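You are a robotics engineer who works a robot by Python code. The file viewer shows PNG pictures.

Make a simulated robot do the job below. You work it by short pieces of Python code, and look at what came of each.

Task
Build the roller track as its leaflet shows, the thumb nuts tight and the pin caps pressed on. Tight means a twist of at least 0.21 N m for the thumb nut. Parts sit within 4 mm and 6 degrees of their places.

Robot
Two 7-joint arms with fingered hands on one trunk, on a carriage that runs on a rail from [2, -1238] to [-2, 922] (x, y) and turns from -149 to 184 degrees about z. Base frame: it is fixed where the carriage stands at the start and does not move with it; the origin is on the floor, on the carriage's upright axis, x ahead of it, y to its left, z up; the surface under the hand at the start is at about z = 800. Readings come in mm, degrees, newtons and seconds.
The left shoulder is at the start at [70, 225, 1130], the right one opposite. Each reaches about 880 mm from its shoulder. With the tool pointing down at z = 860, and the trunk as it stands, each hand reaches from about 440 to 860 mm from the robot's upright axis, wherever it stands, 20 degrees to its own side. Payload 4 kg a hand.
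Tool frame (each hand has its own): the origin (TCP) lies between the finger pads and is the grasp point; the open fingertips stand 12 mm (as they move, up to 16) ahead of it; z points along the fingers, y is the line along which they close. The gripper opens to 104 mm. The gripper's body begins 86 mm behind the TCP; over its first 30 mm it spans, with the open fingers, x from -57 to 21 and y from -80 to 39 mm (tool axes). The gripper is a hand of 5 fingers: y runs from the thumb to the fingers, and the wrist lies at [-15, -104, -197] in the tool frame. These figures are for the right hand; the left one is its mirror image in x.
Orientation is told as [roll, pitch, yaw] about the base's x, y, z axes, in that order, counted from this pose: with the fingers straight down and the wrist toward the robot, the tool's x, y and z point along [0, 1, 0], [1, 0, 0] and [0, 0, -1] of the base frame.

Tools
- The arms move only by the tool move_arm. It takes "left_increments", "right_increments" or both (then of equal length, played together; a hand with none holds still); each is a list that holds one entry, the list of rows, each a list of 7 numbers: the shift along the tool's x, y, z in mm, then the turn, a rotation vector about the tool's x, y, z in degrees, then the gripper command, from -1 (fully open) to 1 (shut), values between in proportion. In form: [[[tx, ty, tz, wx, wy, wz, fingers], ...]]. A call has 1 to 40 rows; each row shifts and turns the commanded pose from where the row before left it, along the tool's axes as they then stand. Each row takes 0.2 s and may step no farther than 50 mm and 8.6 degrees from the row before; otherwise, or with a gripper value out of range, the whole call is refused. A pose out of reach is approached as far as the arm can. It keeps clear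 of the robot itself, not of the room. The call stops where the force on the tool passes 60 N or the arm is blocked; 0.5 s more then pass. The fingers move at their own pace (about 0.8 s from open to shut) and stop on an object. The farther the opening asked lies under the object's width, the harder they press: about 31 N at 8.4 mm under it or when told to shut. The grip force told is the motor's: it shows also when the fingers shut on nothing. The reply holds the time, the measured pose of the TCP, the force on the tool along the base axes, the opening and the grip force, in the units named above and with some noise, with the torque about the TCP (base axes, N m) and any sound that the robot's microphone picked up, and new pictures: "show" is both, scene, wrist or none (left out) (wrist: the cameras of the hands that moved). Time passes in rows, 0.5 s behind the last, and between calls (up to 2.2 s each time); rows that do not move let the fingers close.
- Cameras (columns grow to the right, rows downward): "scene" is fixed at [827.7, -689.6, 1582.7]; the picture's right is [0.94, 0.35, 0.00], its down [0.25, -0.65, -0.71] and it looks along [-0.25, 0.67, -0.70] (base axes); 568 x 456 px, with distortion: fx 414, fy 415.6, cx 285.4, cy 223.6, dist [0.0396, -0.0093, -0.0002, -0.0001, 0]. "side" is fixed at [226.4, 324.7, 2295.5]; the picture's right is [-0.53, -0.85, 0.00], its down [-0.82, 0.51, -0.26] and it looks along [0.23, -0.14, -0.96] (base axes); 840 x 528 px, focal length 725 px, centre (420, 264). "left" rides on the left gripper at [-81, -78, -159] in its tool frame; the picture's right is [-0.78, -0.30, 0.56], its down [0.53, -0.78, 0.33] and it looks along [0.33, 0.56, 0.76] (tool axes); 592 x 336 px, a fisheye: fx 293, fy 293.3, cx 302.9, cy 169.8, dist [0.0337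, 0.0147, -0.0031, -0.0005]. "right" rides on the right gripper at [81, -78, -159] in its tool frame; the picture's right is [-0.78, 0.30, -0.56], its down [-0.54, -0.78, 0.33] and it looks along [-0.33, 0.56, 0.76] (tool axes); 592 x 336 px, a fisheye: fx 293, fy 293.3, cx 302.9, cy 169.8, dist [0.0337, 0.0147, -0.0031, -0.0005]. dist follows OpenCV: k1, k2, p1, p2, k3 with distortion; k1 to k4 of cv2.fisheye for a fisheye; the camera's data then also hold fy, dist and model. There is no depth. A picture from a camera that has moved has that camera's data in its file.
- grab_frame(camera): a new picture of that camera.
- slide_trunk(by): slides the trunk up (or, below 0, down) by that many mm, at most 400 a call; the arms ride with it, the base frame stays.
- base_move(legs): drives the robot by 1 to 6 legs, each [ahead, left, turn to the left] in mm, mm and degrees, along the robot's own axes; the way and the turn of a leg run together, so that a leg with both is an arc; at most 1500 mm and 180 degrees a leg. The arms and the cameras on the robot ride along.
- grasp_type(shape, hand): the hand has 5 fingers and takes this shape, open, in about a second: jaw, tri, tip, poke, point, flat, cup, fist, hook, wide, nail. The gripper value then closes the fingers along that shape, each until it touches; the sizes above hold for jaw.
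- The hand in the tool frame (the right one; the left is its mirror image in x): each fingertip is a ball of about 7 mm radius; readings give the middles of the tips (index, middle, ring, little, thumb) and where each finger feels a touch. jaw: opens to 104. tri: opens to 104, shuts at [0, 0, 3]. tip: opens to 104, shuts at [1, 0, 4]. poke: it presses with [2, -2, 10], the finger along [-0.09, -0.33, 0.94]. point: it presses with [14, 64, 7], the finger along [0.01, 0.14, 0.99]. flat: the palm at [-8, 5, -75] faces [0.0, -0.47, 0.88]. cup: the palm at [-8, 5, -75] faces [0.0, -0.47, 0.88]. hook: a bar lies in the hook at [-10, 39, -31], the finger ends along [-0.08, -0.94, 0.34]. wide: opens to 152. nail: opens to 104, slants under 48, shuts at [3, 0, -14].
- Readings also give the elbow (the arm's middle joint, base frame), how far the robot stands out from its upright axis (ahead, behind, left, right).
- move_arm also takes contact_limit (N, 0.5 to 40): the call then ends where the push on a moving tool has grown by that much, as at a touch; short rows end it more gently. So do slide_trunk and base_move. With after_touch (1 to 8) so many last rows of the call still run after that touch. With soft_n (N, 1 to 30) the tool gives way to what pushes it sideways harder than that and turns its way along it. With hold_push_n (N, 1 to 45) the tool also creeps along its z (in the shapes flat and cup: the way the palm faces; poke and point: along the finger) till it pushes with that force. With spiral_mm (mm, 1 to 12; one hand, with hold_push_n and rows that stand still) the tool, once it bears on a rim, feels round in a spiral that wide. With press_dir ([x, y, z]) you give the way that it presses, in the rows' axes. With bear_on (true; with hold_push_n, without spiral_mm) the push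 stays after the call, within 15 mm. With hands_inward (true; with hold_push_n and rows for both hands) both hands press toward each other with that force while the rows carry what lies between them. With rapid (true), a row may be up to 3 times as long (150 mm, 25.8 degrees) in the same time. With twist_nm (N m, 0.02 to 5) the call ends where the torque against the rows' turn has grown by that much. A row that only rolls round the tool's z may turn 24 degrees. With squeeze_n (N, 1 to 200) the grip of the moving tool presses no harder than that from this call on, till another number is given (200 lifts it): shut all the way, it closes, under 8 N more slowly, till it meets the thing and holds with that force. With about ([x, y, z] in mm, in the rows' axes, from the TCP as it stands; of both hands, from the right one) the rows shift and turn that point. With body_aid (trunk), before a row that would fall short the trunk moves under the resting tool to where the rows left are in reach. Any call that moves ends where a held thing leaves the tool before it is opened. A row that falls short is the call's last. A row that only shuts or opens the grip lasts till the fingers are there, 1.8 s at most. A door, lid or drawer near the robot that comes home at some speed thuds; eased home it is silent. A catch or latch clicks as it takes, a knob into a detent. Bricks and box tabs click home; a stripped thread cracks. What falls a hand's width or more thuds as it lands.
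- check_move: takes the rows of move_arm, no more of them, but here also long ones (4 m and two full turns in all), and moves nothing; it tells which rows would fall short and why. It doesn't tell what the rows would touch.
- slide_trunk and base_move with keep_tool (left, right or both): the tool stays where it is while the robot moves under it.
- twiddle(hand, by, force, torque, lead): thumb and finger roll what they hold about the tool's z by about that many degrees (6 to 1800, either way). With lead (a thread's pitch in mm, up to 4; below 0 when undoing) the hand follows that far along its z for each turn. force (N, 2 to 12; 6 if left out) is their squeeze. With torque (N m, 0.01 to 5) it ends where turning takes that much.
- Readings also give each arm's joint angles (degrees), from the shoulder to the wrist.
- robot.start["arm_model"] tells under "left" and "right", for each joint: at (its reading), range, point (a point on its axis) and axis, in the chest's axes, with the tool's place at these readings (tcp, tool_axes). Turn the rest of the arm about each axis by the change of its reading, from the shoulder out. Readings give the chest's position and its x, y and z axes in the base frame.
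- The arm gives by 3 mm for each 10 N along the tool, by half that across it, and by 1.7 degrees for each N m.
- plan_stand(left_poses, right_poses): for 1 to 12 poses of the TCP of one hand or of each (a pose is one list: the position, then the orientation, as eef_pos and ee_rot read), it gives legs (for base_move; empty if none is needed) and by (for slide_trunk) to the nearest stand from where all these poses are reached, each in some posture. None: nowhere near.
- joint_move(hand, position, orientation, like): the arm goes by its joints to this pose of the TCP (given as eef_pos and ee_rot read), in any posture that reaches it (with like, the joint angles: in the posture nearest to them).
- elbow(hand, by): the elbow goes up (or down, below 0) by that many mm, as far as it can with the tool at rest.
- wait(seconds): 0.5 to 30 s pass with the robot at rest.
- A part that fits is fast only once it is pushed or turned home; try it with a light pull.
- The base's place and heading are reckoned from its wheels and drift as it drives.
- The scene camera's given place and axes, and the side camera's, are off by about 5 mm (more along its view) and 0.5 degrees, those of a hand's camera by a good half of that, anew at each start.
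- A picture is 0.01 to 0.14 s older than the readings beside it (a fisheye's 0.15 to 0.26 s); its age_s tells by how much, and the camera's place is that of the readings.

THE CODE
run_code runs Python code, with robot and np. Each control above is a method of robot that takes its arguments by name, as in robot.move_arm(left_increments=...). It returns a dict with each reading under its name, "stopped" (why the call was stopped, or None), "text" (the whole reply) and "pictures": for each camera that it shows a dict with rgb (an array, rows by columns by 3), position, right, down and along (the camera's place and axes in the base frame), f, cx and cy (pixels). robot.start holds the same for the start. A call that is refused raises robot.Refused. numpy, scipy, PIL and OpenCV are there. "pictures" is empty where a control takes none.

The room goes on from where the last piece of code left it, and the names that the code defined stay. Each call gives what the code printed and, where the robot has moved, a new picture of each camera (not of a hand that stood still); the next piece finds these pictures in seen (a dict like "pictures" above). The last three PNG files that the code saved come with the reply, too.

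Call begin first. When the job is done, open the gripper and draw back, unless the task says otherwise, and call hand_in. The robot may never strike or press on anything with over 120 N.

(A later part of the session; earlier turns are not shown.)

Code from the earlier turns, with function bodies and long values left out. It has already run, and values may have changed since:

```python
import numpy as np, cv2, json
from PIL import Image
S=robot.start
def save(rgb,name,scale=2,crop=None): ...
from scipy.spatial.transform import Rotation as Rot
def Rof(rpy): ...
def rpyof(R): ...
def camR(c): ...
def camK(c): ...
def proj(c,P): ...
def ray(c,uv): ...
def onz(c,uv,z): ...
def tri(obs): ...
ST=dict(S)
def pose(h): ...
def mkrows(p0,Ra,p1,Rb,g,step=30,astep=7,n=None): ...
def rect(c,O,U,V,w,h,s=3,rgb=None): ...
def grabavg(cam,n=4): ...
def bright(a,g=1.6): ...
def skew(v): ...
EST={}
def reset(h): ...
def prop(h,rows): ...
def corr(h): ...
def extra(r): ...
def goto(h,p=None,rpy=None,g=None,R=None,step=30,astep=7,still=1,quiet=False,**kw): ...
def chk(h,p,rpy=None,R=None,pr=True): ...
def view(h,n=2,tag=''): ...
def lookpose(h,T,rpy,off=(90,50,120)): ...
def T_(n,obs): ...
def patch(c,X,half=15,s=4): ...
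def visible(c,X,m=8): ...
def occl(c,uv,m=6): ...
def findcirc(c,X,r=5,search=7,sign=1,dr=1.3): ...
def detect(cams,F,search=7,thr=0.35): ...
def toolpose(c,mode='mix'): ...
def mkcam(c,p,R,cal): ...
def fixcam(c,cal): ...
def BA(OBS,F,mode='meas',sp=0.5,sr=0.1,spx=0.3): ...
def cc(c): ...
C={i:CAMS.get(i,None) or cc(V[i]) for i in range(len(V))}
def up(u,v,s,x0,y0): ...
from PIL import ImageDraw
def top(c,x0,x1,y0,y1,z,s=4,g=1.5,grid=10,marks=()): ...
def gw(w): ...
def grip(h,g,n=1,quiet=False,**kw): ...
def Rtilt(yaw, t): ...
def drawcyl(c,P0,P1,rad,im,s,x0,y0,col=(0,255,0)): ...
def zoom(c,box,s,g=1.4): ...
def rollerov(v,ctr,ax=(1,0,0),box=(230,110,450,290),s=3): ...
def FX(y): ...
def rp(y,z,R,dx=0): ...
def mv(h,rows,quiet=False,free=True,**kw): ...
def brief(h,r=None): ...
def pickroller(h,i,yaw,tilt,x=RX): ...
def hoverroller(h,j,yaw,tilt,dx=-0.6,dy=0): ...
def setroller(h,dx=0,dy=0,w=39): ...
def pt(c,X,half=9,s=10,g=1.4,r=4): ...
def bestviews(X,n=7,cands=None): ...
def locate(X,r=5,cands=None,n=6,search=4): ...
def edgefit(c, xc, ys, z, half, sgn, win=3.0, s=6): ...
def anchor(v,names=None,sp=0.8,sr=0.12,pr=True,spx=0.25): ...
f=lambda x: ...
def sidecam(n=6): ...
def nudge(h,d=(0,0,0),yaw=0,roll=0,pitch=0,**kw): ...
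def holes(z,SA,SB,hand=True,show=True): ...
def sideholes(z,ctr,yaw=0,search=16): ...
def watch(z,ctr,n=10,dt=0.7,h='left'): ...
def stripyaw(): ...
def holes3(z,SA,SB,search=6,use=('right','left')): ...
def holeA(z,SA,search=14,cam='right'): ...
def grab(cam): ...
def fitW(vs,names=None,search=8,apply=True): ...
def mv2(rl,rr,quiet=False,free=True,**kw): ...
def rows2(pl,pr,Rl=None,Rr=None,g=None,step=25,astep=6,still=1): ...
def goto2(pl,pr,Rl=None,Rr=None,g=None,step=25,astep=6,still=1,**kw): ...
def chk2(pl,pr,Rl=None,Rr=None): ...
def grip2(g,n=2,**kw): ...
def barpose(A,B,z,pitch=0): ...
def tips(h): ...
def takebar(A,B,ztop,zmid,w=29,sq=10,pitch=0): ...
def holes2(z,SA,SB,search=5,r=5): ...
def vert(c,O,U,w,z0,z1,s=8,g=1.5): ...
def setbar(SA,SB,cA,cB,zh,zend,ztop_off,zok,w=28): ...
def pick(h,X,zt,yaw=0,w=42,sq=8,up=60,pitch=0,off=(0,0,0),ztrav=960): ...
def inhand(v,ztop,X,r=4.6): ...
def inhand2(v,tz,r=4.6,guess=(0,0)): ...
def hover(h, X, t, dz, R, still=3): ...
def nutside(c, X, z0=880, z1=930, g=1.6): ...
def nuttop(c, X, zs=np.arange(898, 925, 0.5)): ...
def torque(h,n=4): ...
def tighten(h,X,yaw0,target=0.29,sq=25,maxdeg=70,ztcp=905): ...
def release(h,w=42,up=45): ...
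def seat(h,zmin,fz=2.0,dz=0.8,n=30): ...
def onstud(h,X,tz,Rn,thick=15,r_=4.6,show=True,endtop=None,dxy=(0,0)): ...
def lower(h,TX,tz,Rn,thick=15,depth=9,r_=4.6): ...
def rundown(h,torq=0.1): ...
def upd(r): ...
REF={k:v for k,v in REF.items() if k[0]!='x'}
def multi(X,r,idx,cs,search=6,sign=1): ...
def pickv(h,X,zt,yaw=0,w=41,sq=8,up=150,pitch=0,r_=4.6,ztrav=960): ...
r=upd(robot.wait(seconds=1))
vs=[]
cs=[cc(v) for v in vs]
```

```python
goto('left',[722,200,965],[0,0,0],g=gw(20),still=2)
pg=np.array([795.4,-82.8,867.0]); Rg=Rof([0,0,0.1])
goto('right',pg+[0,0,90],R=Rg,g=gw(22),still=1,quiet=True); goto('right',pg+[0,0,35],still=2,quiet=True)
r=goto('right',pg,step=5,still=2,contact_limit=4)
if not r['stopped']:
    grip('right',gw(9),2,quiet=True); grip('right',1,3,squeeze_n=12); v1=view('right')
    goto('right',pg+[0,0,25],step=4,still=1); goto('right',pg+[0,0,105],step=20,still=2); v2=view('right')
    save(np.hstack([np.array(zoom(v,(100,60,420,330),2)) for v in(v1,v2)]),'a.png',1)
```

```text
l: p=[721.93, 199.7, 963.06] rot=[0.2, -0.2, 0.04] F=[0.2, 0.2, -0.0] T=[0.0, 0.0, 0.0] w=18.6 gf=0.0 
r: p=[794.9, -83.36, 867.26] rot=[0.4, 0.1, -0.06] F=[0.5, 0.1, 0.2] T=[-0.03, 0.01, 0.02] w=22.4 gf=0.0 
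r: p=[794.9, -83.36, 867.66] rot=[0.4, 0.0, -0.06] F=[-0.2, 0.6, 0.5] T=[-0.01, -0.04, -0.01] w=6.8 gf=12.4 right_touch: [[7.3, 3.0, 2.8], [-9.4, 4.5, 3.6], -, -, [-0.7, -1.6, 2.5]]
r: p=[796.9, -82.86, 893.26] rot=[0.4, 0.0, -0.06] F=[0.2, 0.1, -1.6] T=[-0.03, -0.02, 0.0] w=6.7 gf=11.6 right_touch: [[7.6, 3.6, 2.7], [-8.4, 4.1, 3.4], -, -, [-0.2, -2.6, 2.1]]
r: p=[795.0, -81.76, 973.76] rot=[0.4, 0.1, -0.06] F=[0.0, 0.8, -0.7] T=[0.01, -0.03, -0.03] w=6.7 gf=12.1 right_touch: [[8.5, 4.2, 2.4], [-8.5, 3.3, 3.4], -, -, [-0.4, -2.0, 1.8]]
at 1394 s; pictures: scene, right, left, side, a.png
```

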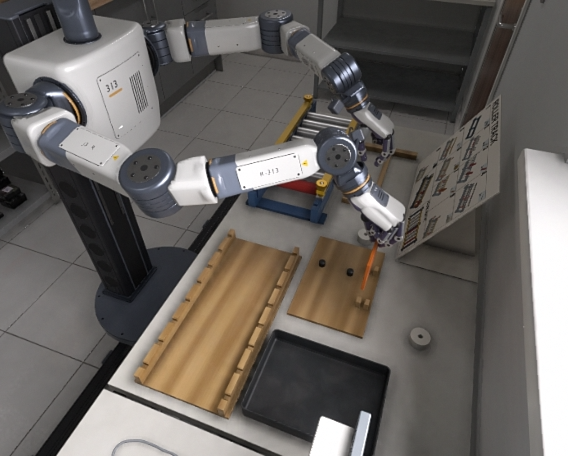

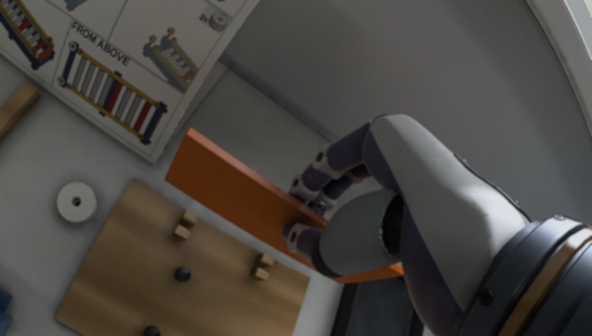

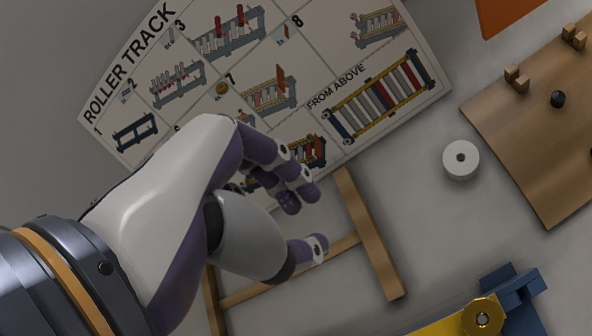

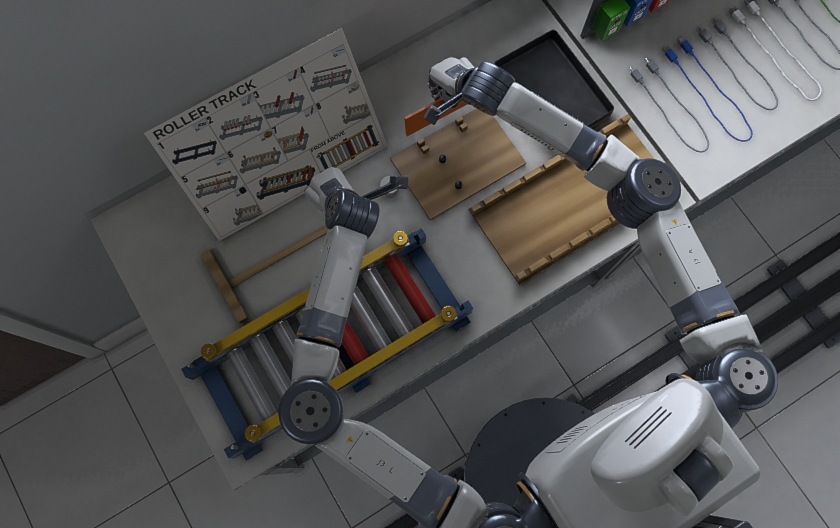

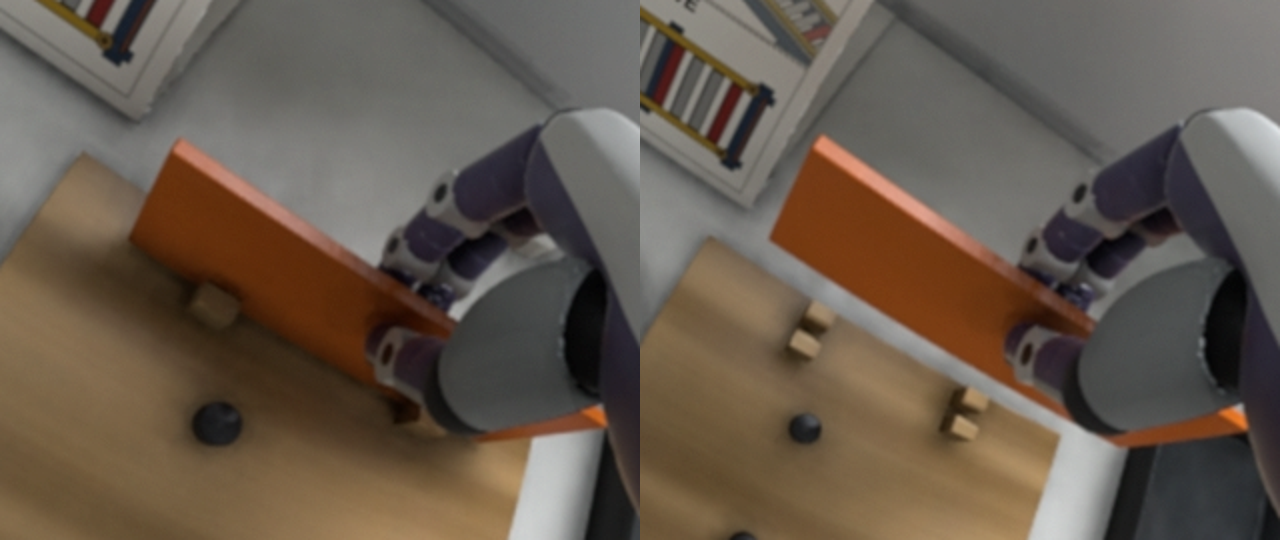

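```python
Rp=Rof([0,0,90.1])
goto('right',[600,-50,975],R=Rof([0,0,60]),step=25,astep=6,still=0,quiet=True)
goto('right',[524.7,50,975],R=Rp,step=25,astep=6,still=1,quiet=True)
ph=np.array([524.7,96.9,922.5])
goto('right',ph+[0,0,45],step=15,still=1,quiet=True); goto('right',ph,step=10,still=3)
def platelook(zb):
    a=cc(view('right',2)); b=cc(view('left',2))
    save(np.vstack([np.hstack([top(a,420,460,77,117,860,10,1.6,5),top(a,420,460,77,117,zb,10,1.6,5),top(a,420,460,77,117,zb+75,10,1.6,5)]),np.hstack([top(b,590,630,77,117,860,10,1.4,5),top(b,590,630,77,117,zb,10,1.4,5),top(b,590,630,77,117,zb+75,10,1.4,5)])]),'a.png',1)
platelook(865)
```

```text
r: p=[524.09, 96.07, 921.86] rot=[0.3, -0.2, 90.24] F=[0.0, -0.3, -0.9] T=[0.01, 0.02, -0.02] w=6.6 gf=11.4 right_touch: [[9.3, 3.0, 2.9], [-9.4, 4.2, 3.7], -, -, [0.2, -1.4, 1.4]]
at 1401 s; pictures: scene, right, side, a.png
```

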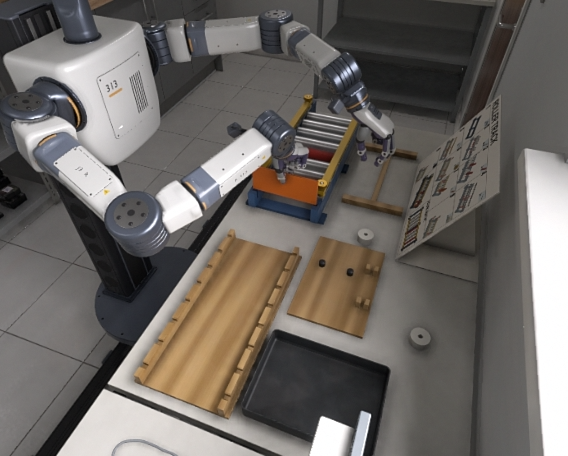

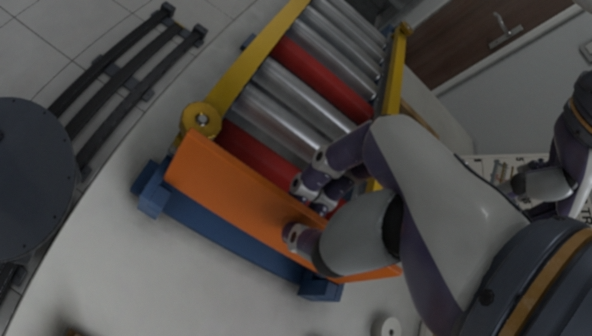

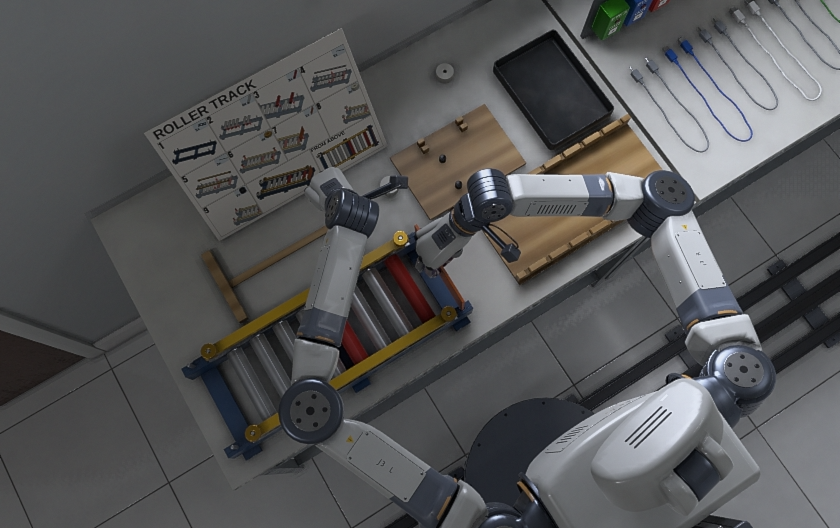

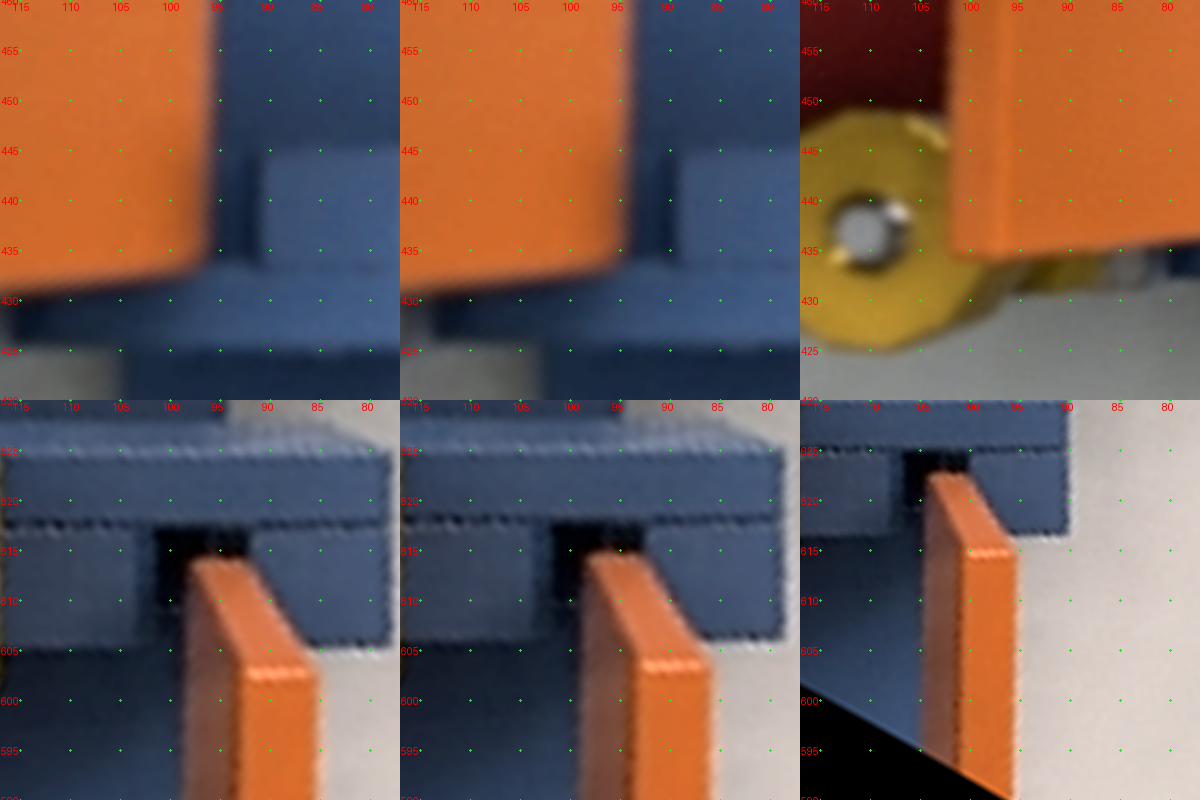

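```python
nudge('right',[1.4,0.8,-2],yaw=0.5,still=1)
r=goto('right',EST['right']['p']+[0,0,-36],step=1.5,still=0,contact_limit=5,free=False)
platelook(r['right_eef_pos'][2]-57.5)
```

```text
r: p=[525.29, 97.47, 918.76] rot=[0.1, 0.3, 90.74] F=[-0.7, -0.7, -1.7] T=[0.0, -0.01, 0.0] w=6.6 gf=12.0 right_touch: [[8.7, 4.1, 3.0], [-8.6, 4.3, 3.0], -, -, [-0.1, -1.9, 1.9]]
r: p=[526.59, 97.68, 889.36] rot=[-0.1, 0.1, 90.74] F=[-0.4, -0.2, 1.5] T=[0.0, 0.0, 0.02] w=6.3 gf=11.7 STOP=stopped in row 24 (right hand): touch;'s line, as far along as the tool got right_touch: [[7.9, 4.4, 3.4], [-9.1, 4.5, 3.2], -, -, [-0.3, -1.5, 2.5]]
at 1407 s; pictures: scene, right, side, a.png
```

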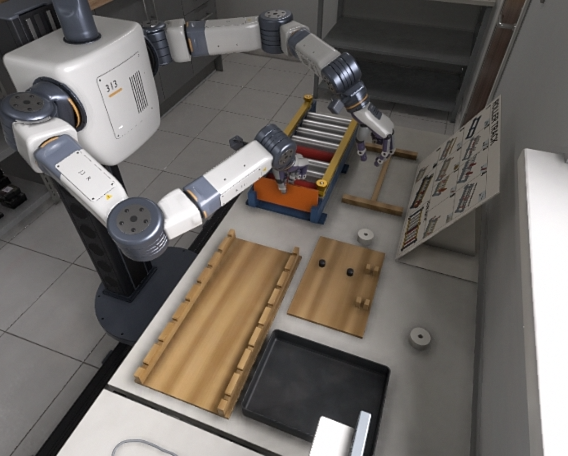

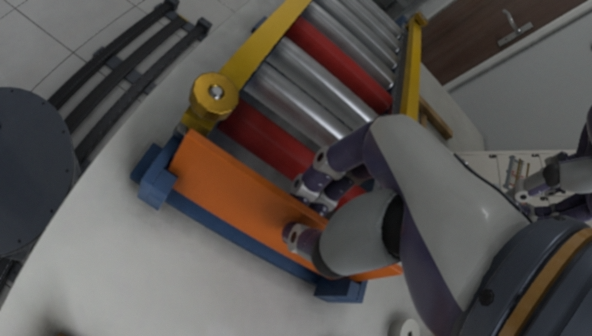

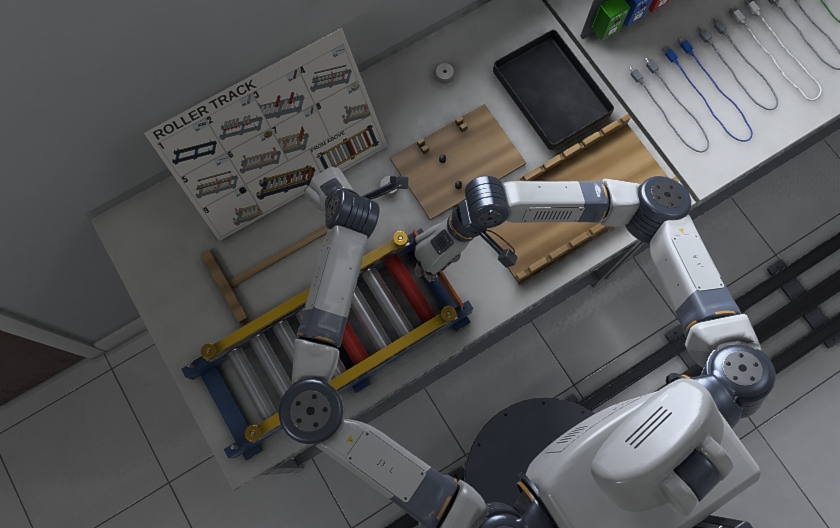

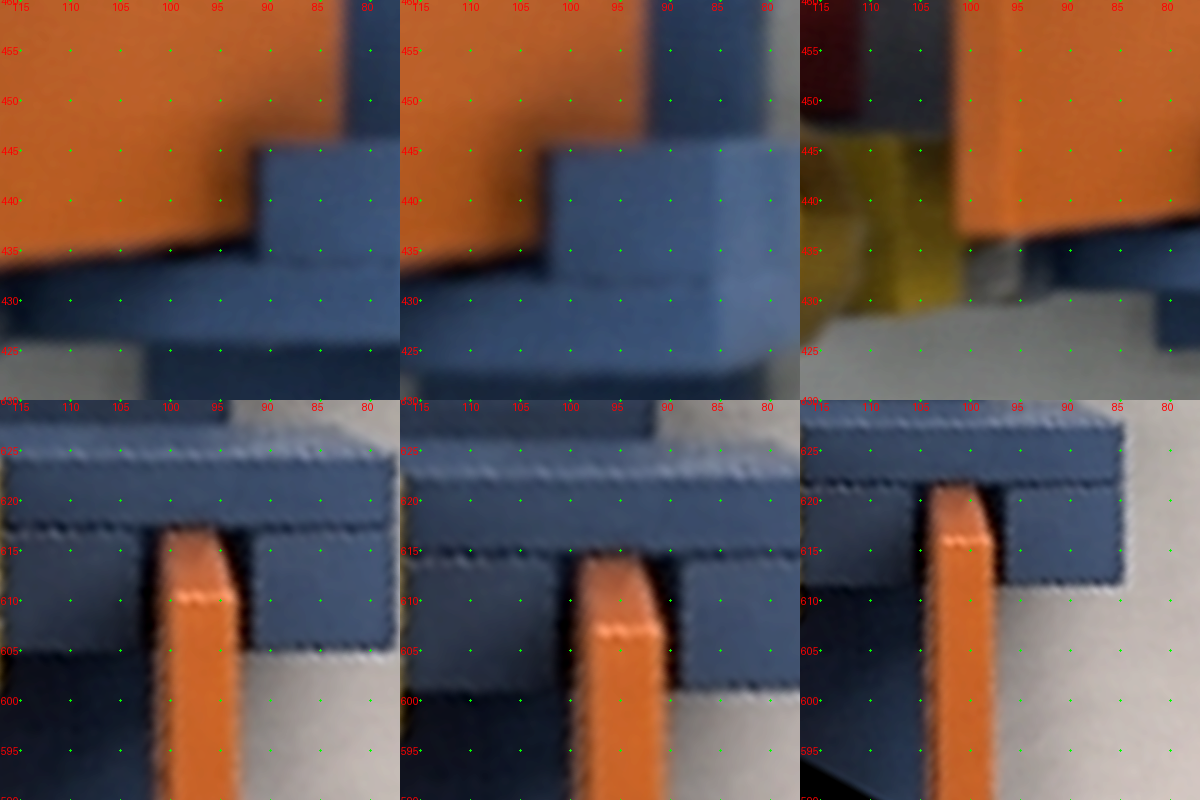

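```python
grip('right',gw(22),2); goto('right',EST['right']['p']+[0,0,35],step=6,still=0,quiet=True); goto('right',EST['right']['p']+[0,0,90],quiet=True)
goto('right',[540,-170,1030],[0,0,10],quiet=True); goto('left',[580,250,1030],[0,0,0],quiet=True)
print(tri([(S['pictures']['scene'],(522,150)),(C[6],(100,143))]))
r=upd(robot.base_move(legs=[[0,-318,0],[0,0,-50]])); print(r['stopped'],r['robot x, y, heading'],r['chest position'])
r=upd(robot.wait(seconds=1)); reset('left'); reset('right'); print(brief('left'),brief('right'))
print(chk('left',[926,-170,920],[0,0,0]),chk('left',[926,-170,813],[0,0,0]))
```

```text
r: p=[525.99, 98.48, 889.66] rot=[-0.1, 0.2, 90.74] F=[-0.4, -0.2, 0.4] T=[0.02, -0.05, 0.03] w=21.5 gf=0.1 
(array([ 996.79,   24.59, 1151.17]), [11.8, 11.8])
None [0.1, -262.2, -49.3] [-0.6, -262.7, 1134.8]
l: p=[523.51, -581.93, 1030.56] rot=[0.1, 0.3, -49.86] F=[0.0, 0.1, -0.3] T=[-0.02, -0.03, 0.02] w=18.6 gf=0.0 r: p=[176.86, -821.34, 1030.36] rot=[-0.3, 0.1, -39.76] F=[-0.2, -0.2, -0.1] T=[-0.01, 0.01, 0.0] w=21.8 gf=0.0
True True
at 1422 s; pictures: scene, right, left, side
```

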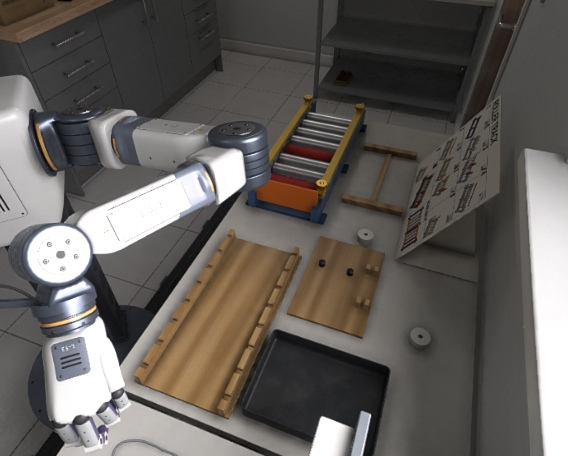

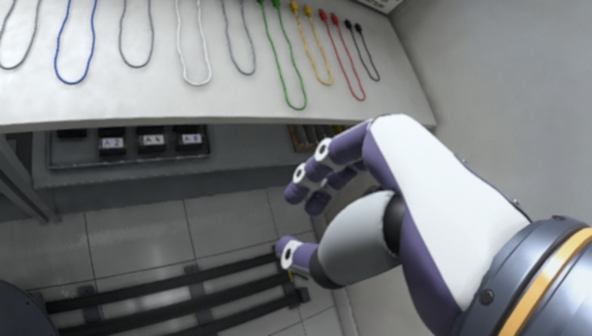

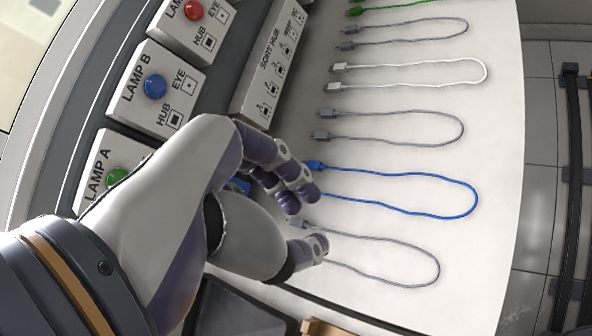

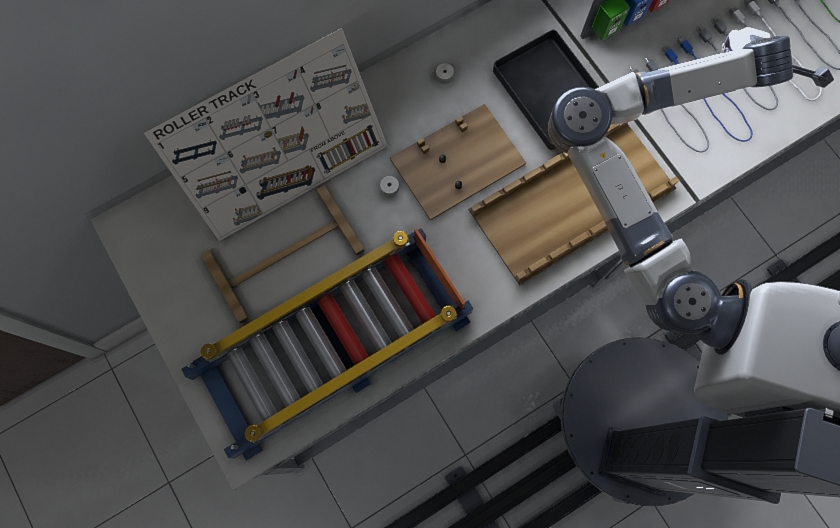

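```python
c=sidecam(4); save(c['rgb'],'a.png',2)
s=robot.grab_frame(camera='scene'); print(s.keys()); 
s=grabavg('scene',3); save(s['rgb'],'b.png',2)
```

```text
dict_keys(['stopped', 'text', 'taken', 'pictures'])
at 1422 s; pictures: a.png, b.png
```

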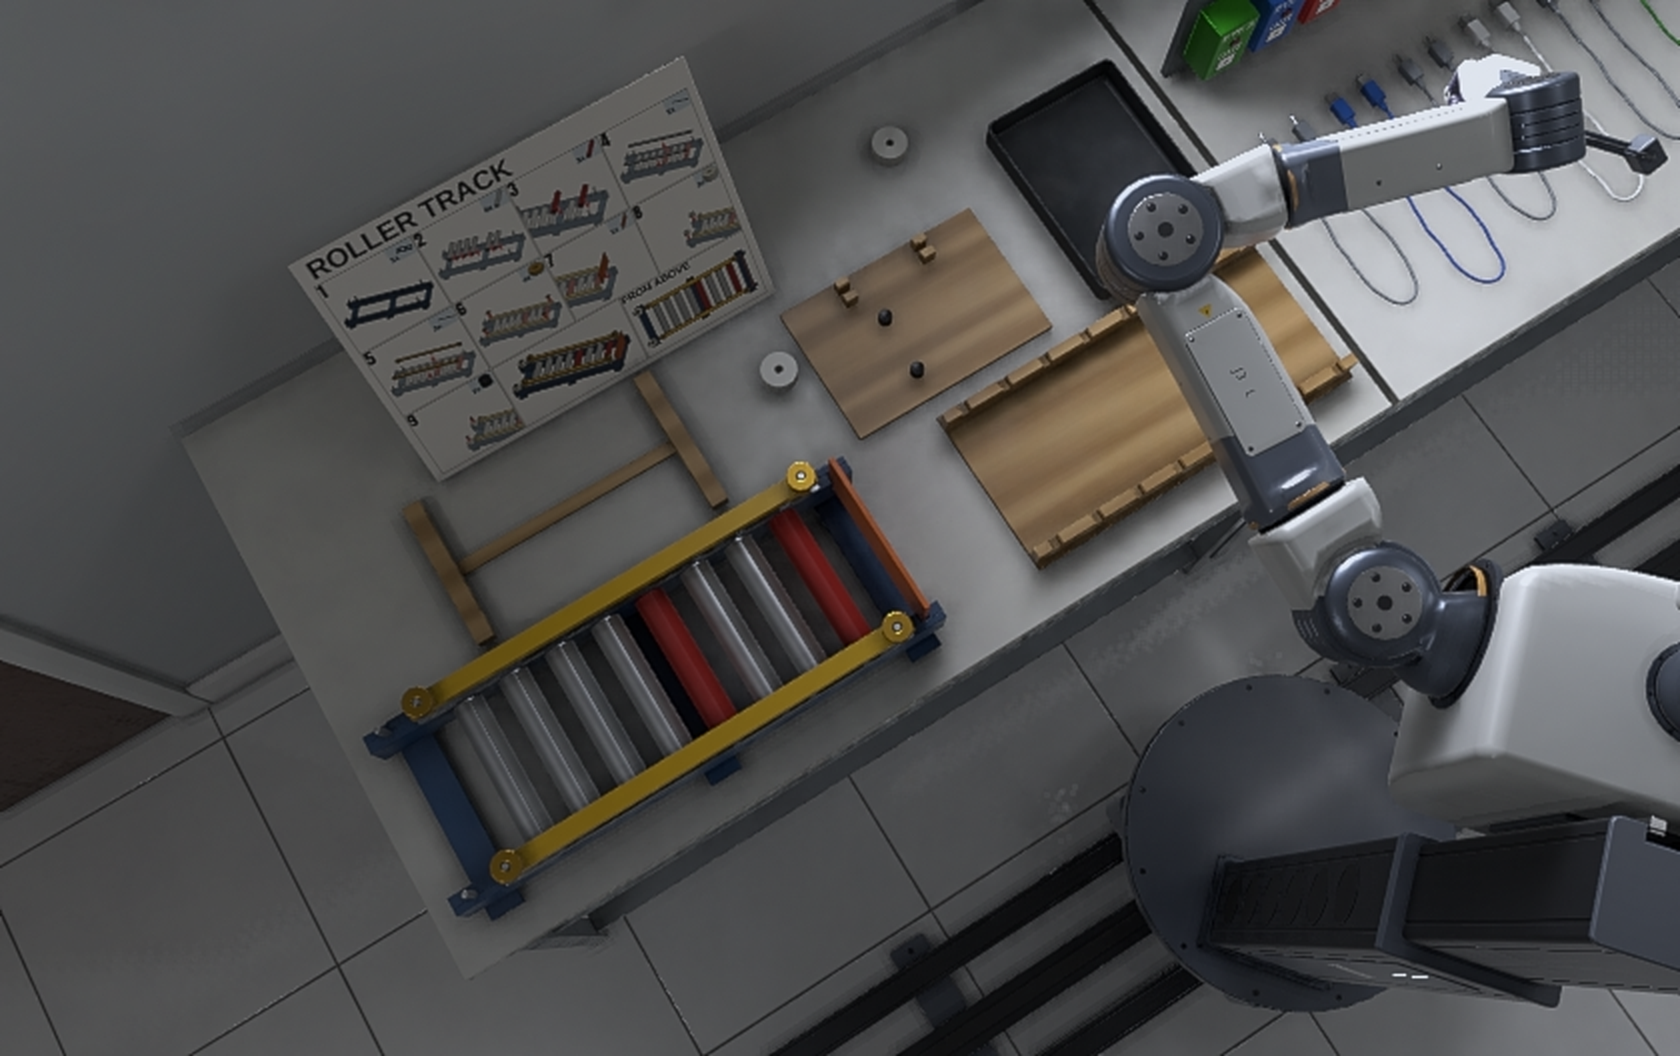

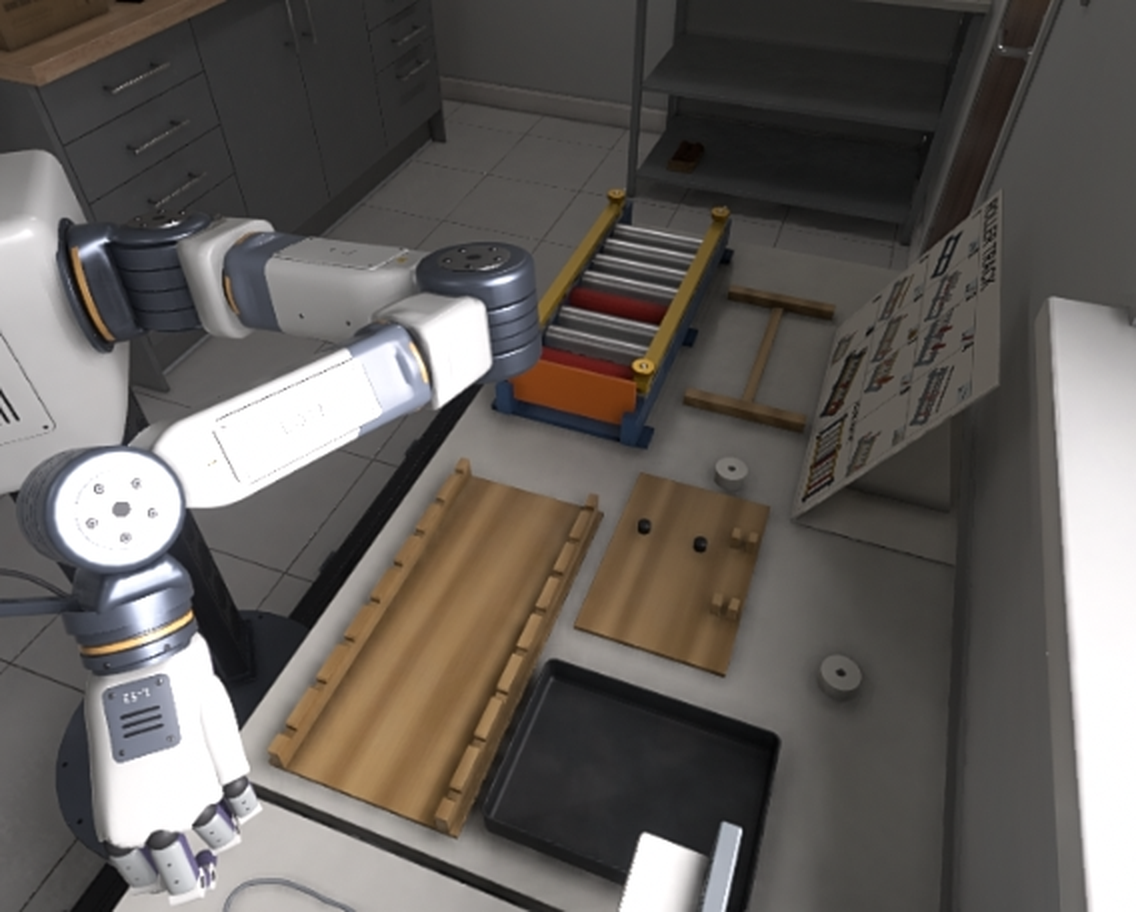

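```python
h='left'
reset('left'); reset('right')
goto(h,[640,-350,1020],rpy=[0,0,-30],g=gw(54),still=0,quiet=True)
goto(h,[780,-200,980],rpy=[0,0,0],still=1)
print(ST['left_elbow'],ST['left_joint angles'])
W2=np.array([925.5,-170,820.3])
goto(h,[925.5,-170,890],rpy=[0,0,0],step=20,still=3)
print(ST['left_elbow'],ST['left_joint angles'],ST['left_fingertips'])
v=view(h,3); c=cc(v); Xd,s_=findcirc(c,W2,4.6,7); print(Xd,s_, EST[h]['p']-toolpose(v)[0])
save(pt(c,Xd,30,10,1.2,20),'a.png',1)
```

```text
l: p=[778.77, -200.07, 979.66] rot=[-0.2, 0.3, -0.16] F=[0.0, 0.0, -0.6] T=[0.01, 0.02, -0.01] w=52.0 gf=0.0 
[471.4, 60.5, 1131.7] [93.4, 94.9, -85.3, 98.7, 61.5, -75.9, 54.8]
l: p=[925.55, -168.78, 889.66] rot=[-0.1, 0.0, 0.24] F=[0.2, -0.3, -0.0] T=[0.0, 0.01, 0.0] w=52.0 gf=0.1 
[530.4, -27.7, 1130.1] [83.0, 77.0, -91.6, 54.3, 73.0, -50.2, 35.5] [[-9.8, 33.6, 3.9], [8.6, 33.7, 4.3], [25.6, -7.2, -54.9], [36.2, -8.5, -60.8], [0.1, -35.9, 2.9]]
[ 925.94 -169.38  820.3 ] 0.9381050609677756 [-0.19 -0.7  -0.71]
at 1428 s; pictures: scene, left, side, a.png
```

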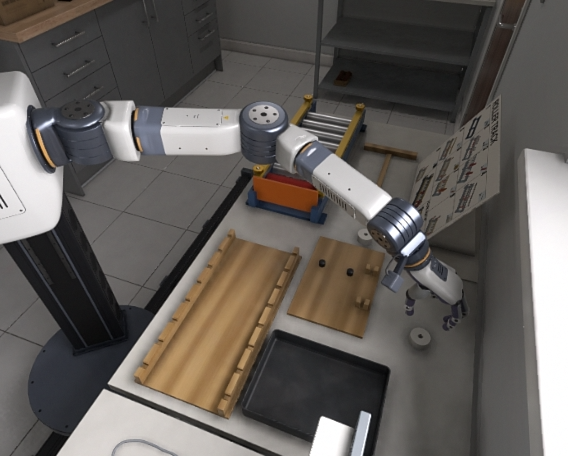

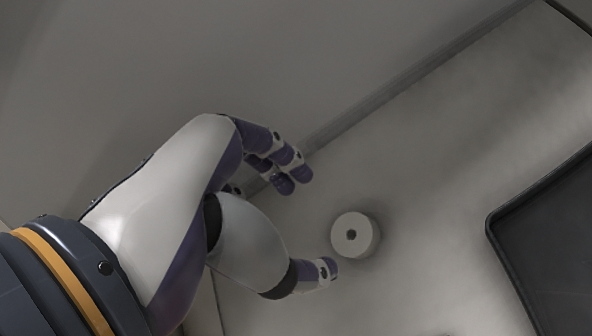

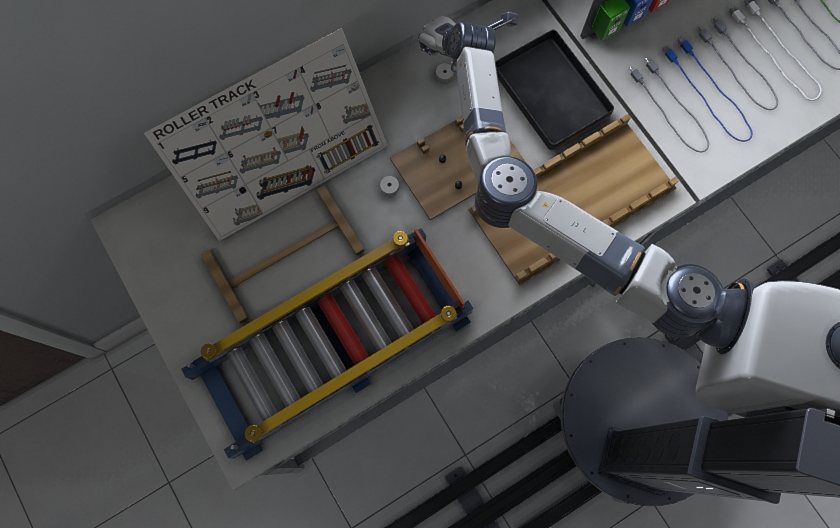

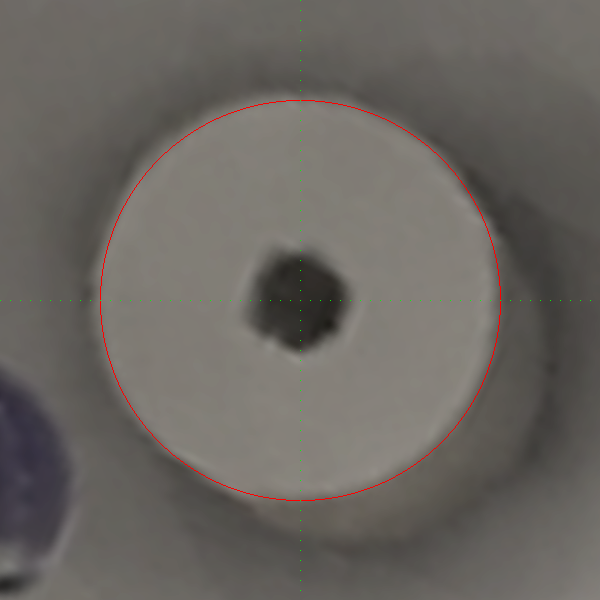

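```python
p=np.array([926.0,-169.9,815.0])
goto(h,p+[0,0,24],still=1,quiet=True)
r=goto(h,p,step=4,still=2,contact_limit=4)
if not r['stopped']:
    grip(h,1,3,squeeze_n=8); print(tips(h)); vg=view(h,2)
    t=inhand(vg,820.3,p); tzW=t[2]
    goto(h,p+[0,0,10],step=3,still=1,quiet=True); r=goto(h,p+[0,0,90],step=12,still=3)
    v=view(h,2); inhand2(v,tzW)
    save(np.hstack([vg['rgb'],v['rgb']]),'a.png',1.6)
```

```text
l: p=[926.05, -169.88, 814.76] rot=[-0.1, 0.0, 0.24] F=[0.3, -0.2, -0.3] T=[-0.01, -0.01, 0.02] w=52.0 gf=0.0 
l: p=[926.25, -169.78, 814.86] rot=[-0.1, 0.0, 0.24] F=[0.3, -0.2, 0.2] T=[0.0, 0.0, -0.03] w=28.6 gf=8.1 left_touch: [[-5.9, 17.1, 4.7], [7.5, 17.2, 3.8], -, -, [-0.1, -19.3, 3.1]]
([-8.7, 21.4, 5.0], [0.4, -24.9, 2.8])
in hand [ 1.89  0.93 -5.68] 0.82
l: p=[925.26, -170.38, 904.76] rot=[-0.1, 0.0, 0.24] F=[-0.0, 0.0, -0.3] T=[-0.01, 0.01, -0.02] w=30.1 gf=7.9 left_touch: [[-6.3, 16.9, 3.1], [6.5, 17.3, 3.3], -, -, [0.9, -18.9, 3.1]]
in hand [ 1.44  0.19 -5.68] 0.9
at 1436 s; pictures: scene, left, side, a.png
```

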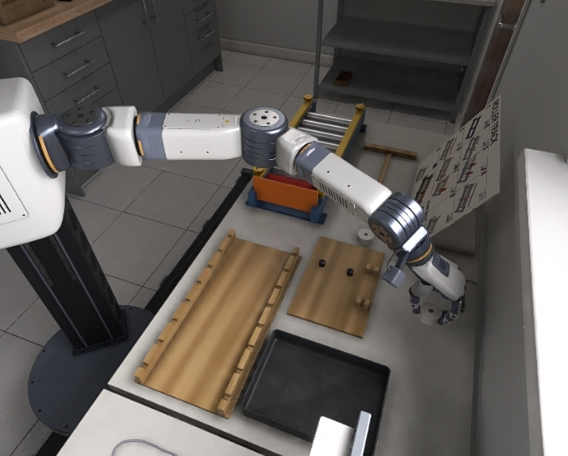

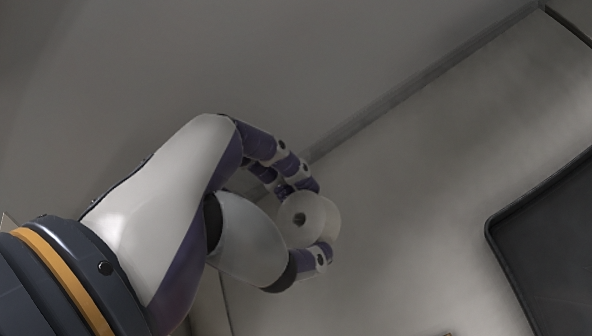

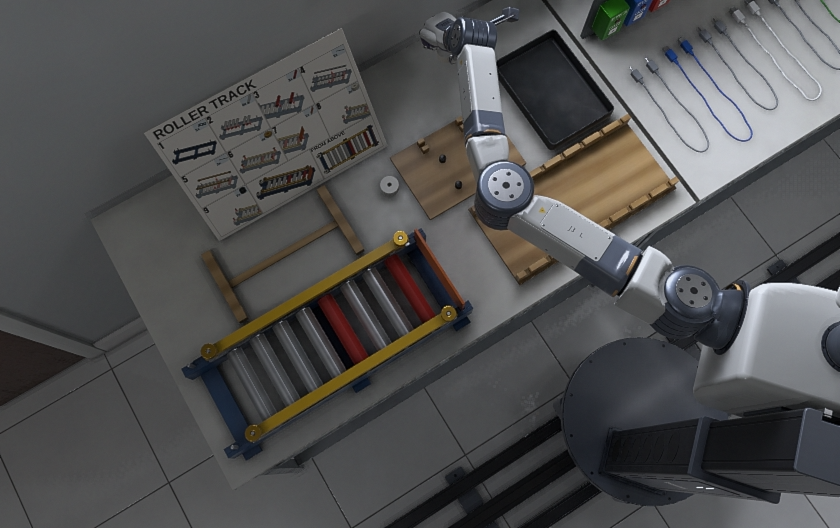

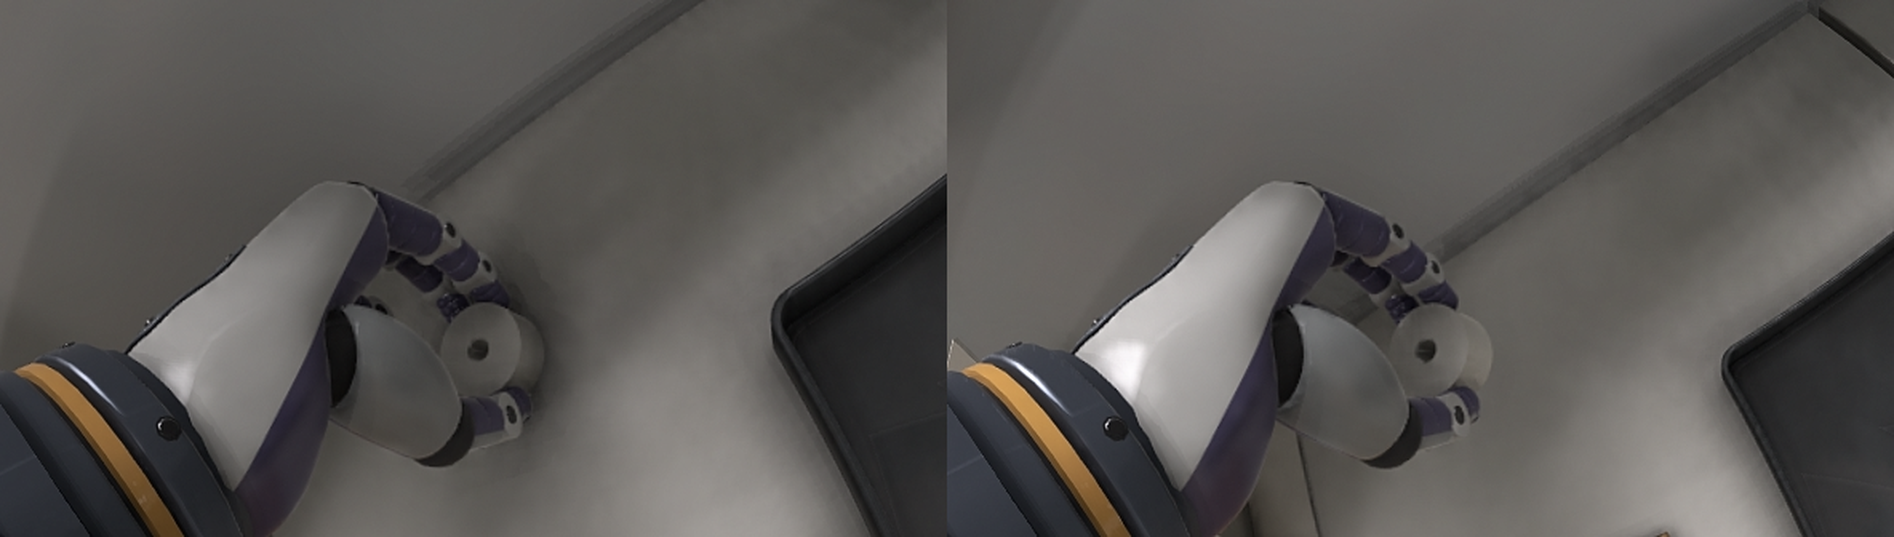

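```python
def ringpts(C,n,r,N=60):
    n=np.array(n,float)/np.linalg.norm(n); a=np.cross(n,[1,0,0]); a/=np.linalg.norm(a); b=np.cross(n,a)
    th=np.linspace(0,2*np.pi,N); return C+r*(np.cos(th)[:,None]*a+np.sin(th)[:,None]*b)
def overlay(v,rings,box,s=10,g=1.3):
    c=cc(v); im=Image.fromarray(bright(v['rgb'],g)).crop(box); im=im.resize((im.width*s,im.height*s),Image.BICUBIC); d=ImageDraw.Draw(im)
    for P in rings:
        U=proj(c,P); 
        for u in U: 
            x,y=(u[0]+.5-box[0])*s,(u[1]+.5-box[1])*s; d.ellipse([x-1,y-1,x+1,y+1],fill=(255,0,0))
    return np.array(im)
def wheelrings(v,t,tilt=(0,0),r=20,hh=20,ri=4.6):
    p,R=toolpose(v); n=R@Rot.from_euler('xy',tilt,degrees=True).apply([0,0,1]); C=p+R@np.array(t)
    return [ringpts(C,n,r),ringpts(C+hh*n,n,r),ringpts(C,n,ri,20)]
box=(265,180,350,260)
save(np.hstack([overlay(vg,wheelrings(vg,[1.89,.93,-5.68]),box),overlay(v,wheelrings(v,[1.44,.19,-5.68]),box)]),'a.png',1)
```

```text
at 1436 s; pictures: a.png
```

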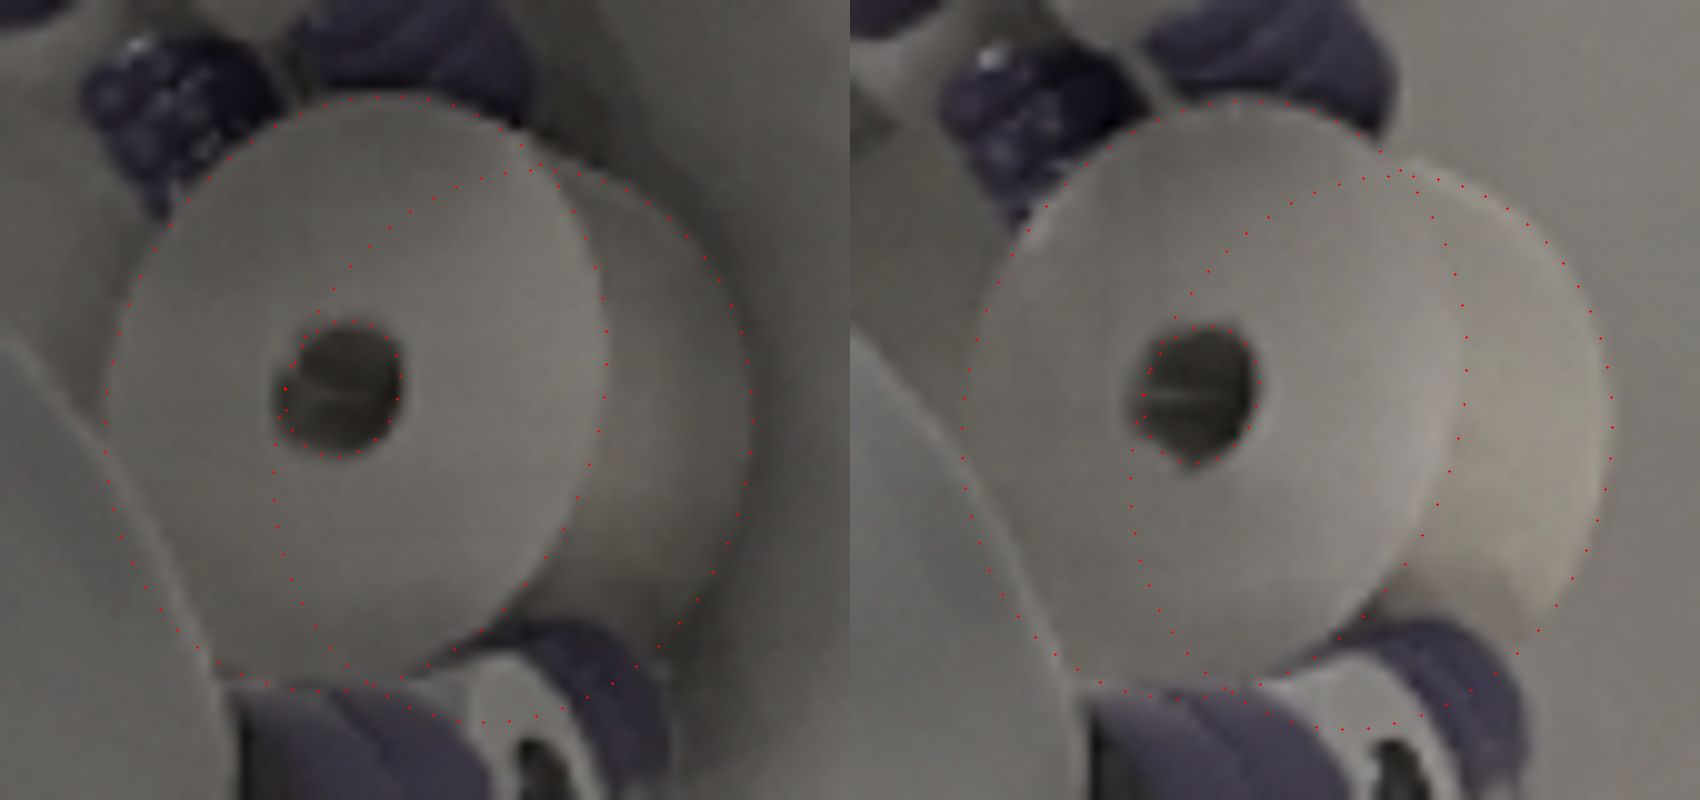

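```python
goto(h,[880,-190,960],step=25,still=0,quiet=True)
goto(h,[720,-280,1020],rpy=[0,0,-20],step=25,still=1)
r=upd(robot.base_move(legs=[[0,0,49.3]])); print(r['stopped'],ST['robot x, y, heading'])
r=upd(robot.base_move(legs=[[0,182,0]])); print(r['stopped'],ST['robot x, y, heading'])
reset('left'); reset('right'); print(brief('left'),'\n',brief('right'))
v=view(h,2); inhand2(v,tzW)
```

```text
l: p=[721.22, -280.4, 1019.76] rot=[0.0, 0.1, -20.06] F=[-0.3, 0.3, -0.5] T=[-0.04, 0.02, 0.0] w=27.4 gf=8.3 left_touch: [[-5.6, 17.7, 3.5], [6.6, 17.3, 3.3], -, -, [1.0, -18.7, 4.3]]
None [-2.7, -264.8, 0.2]
None [-0.8, -79.1, 0.0]
l: p=[479.17, 454.15, 1021.56] rot=[-0.0, 0.2, 29.74] F=[-0.0, 0.0, -0.3] T=[0.0, -0.02, 0.06] w=28.1 gf=7.6 
 r: p=[539.54, -310.22, 1028.86] rot=[-0.2, -0.1, 9.84] F=[-0.1, -0.2, -0.1] T=[0.0, 0.0, -0.03] w=21.8 gf=0.1
in hand [ 0.68  0.82 -5.69] 0.91
at 1445 s; pictures: scene, right, left, side
```

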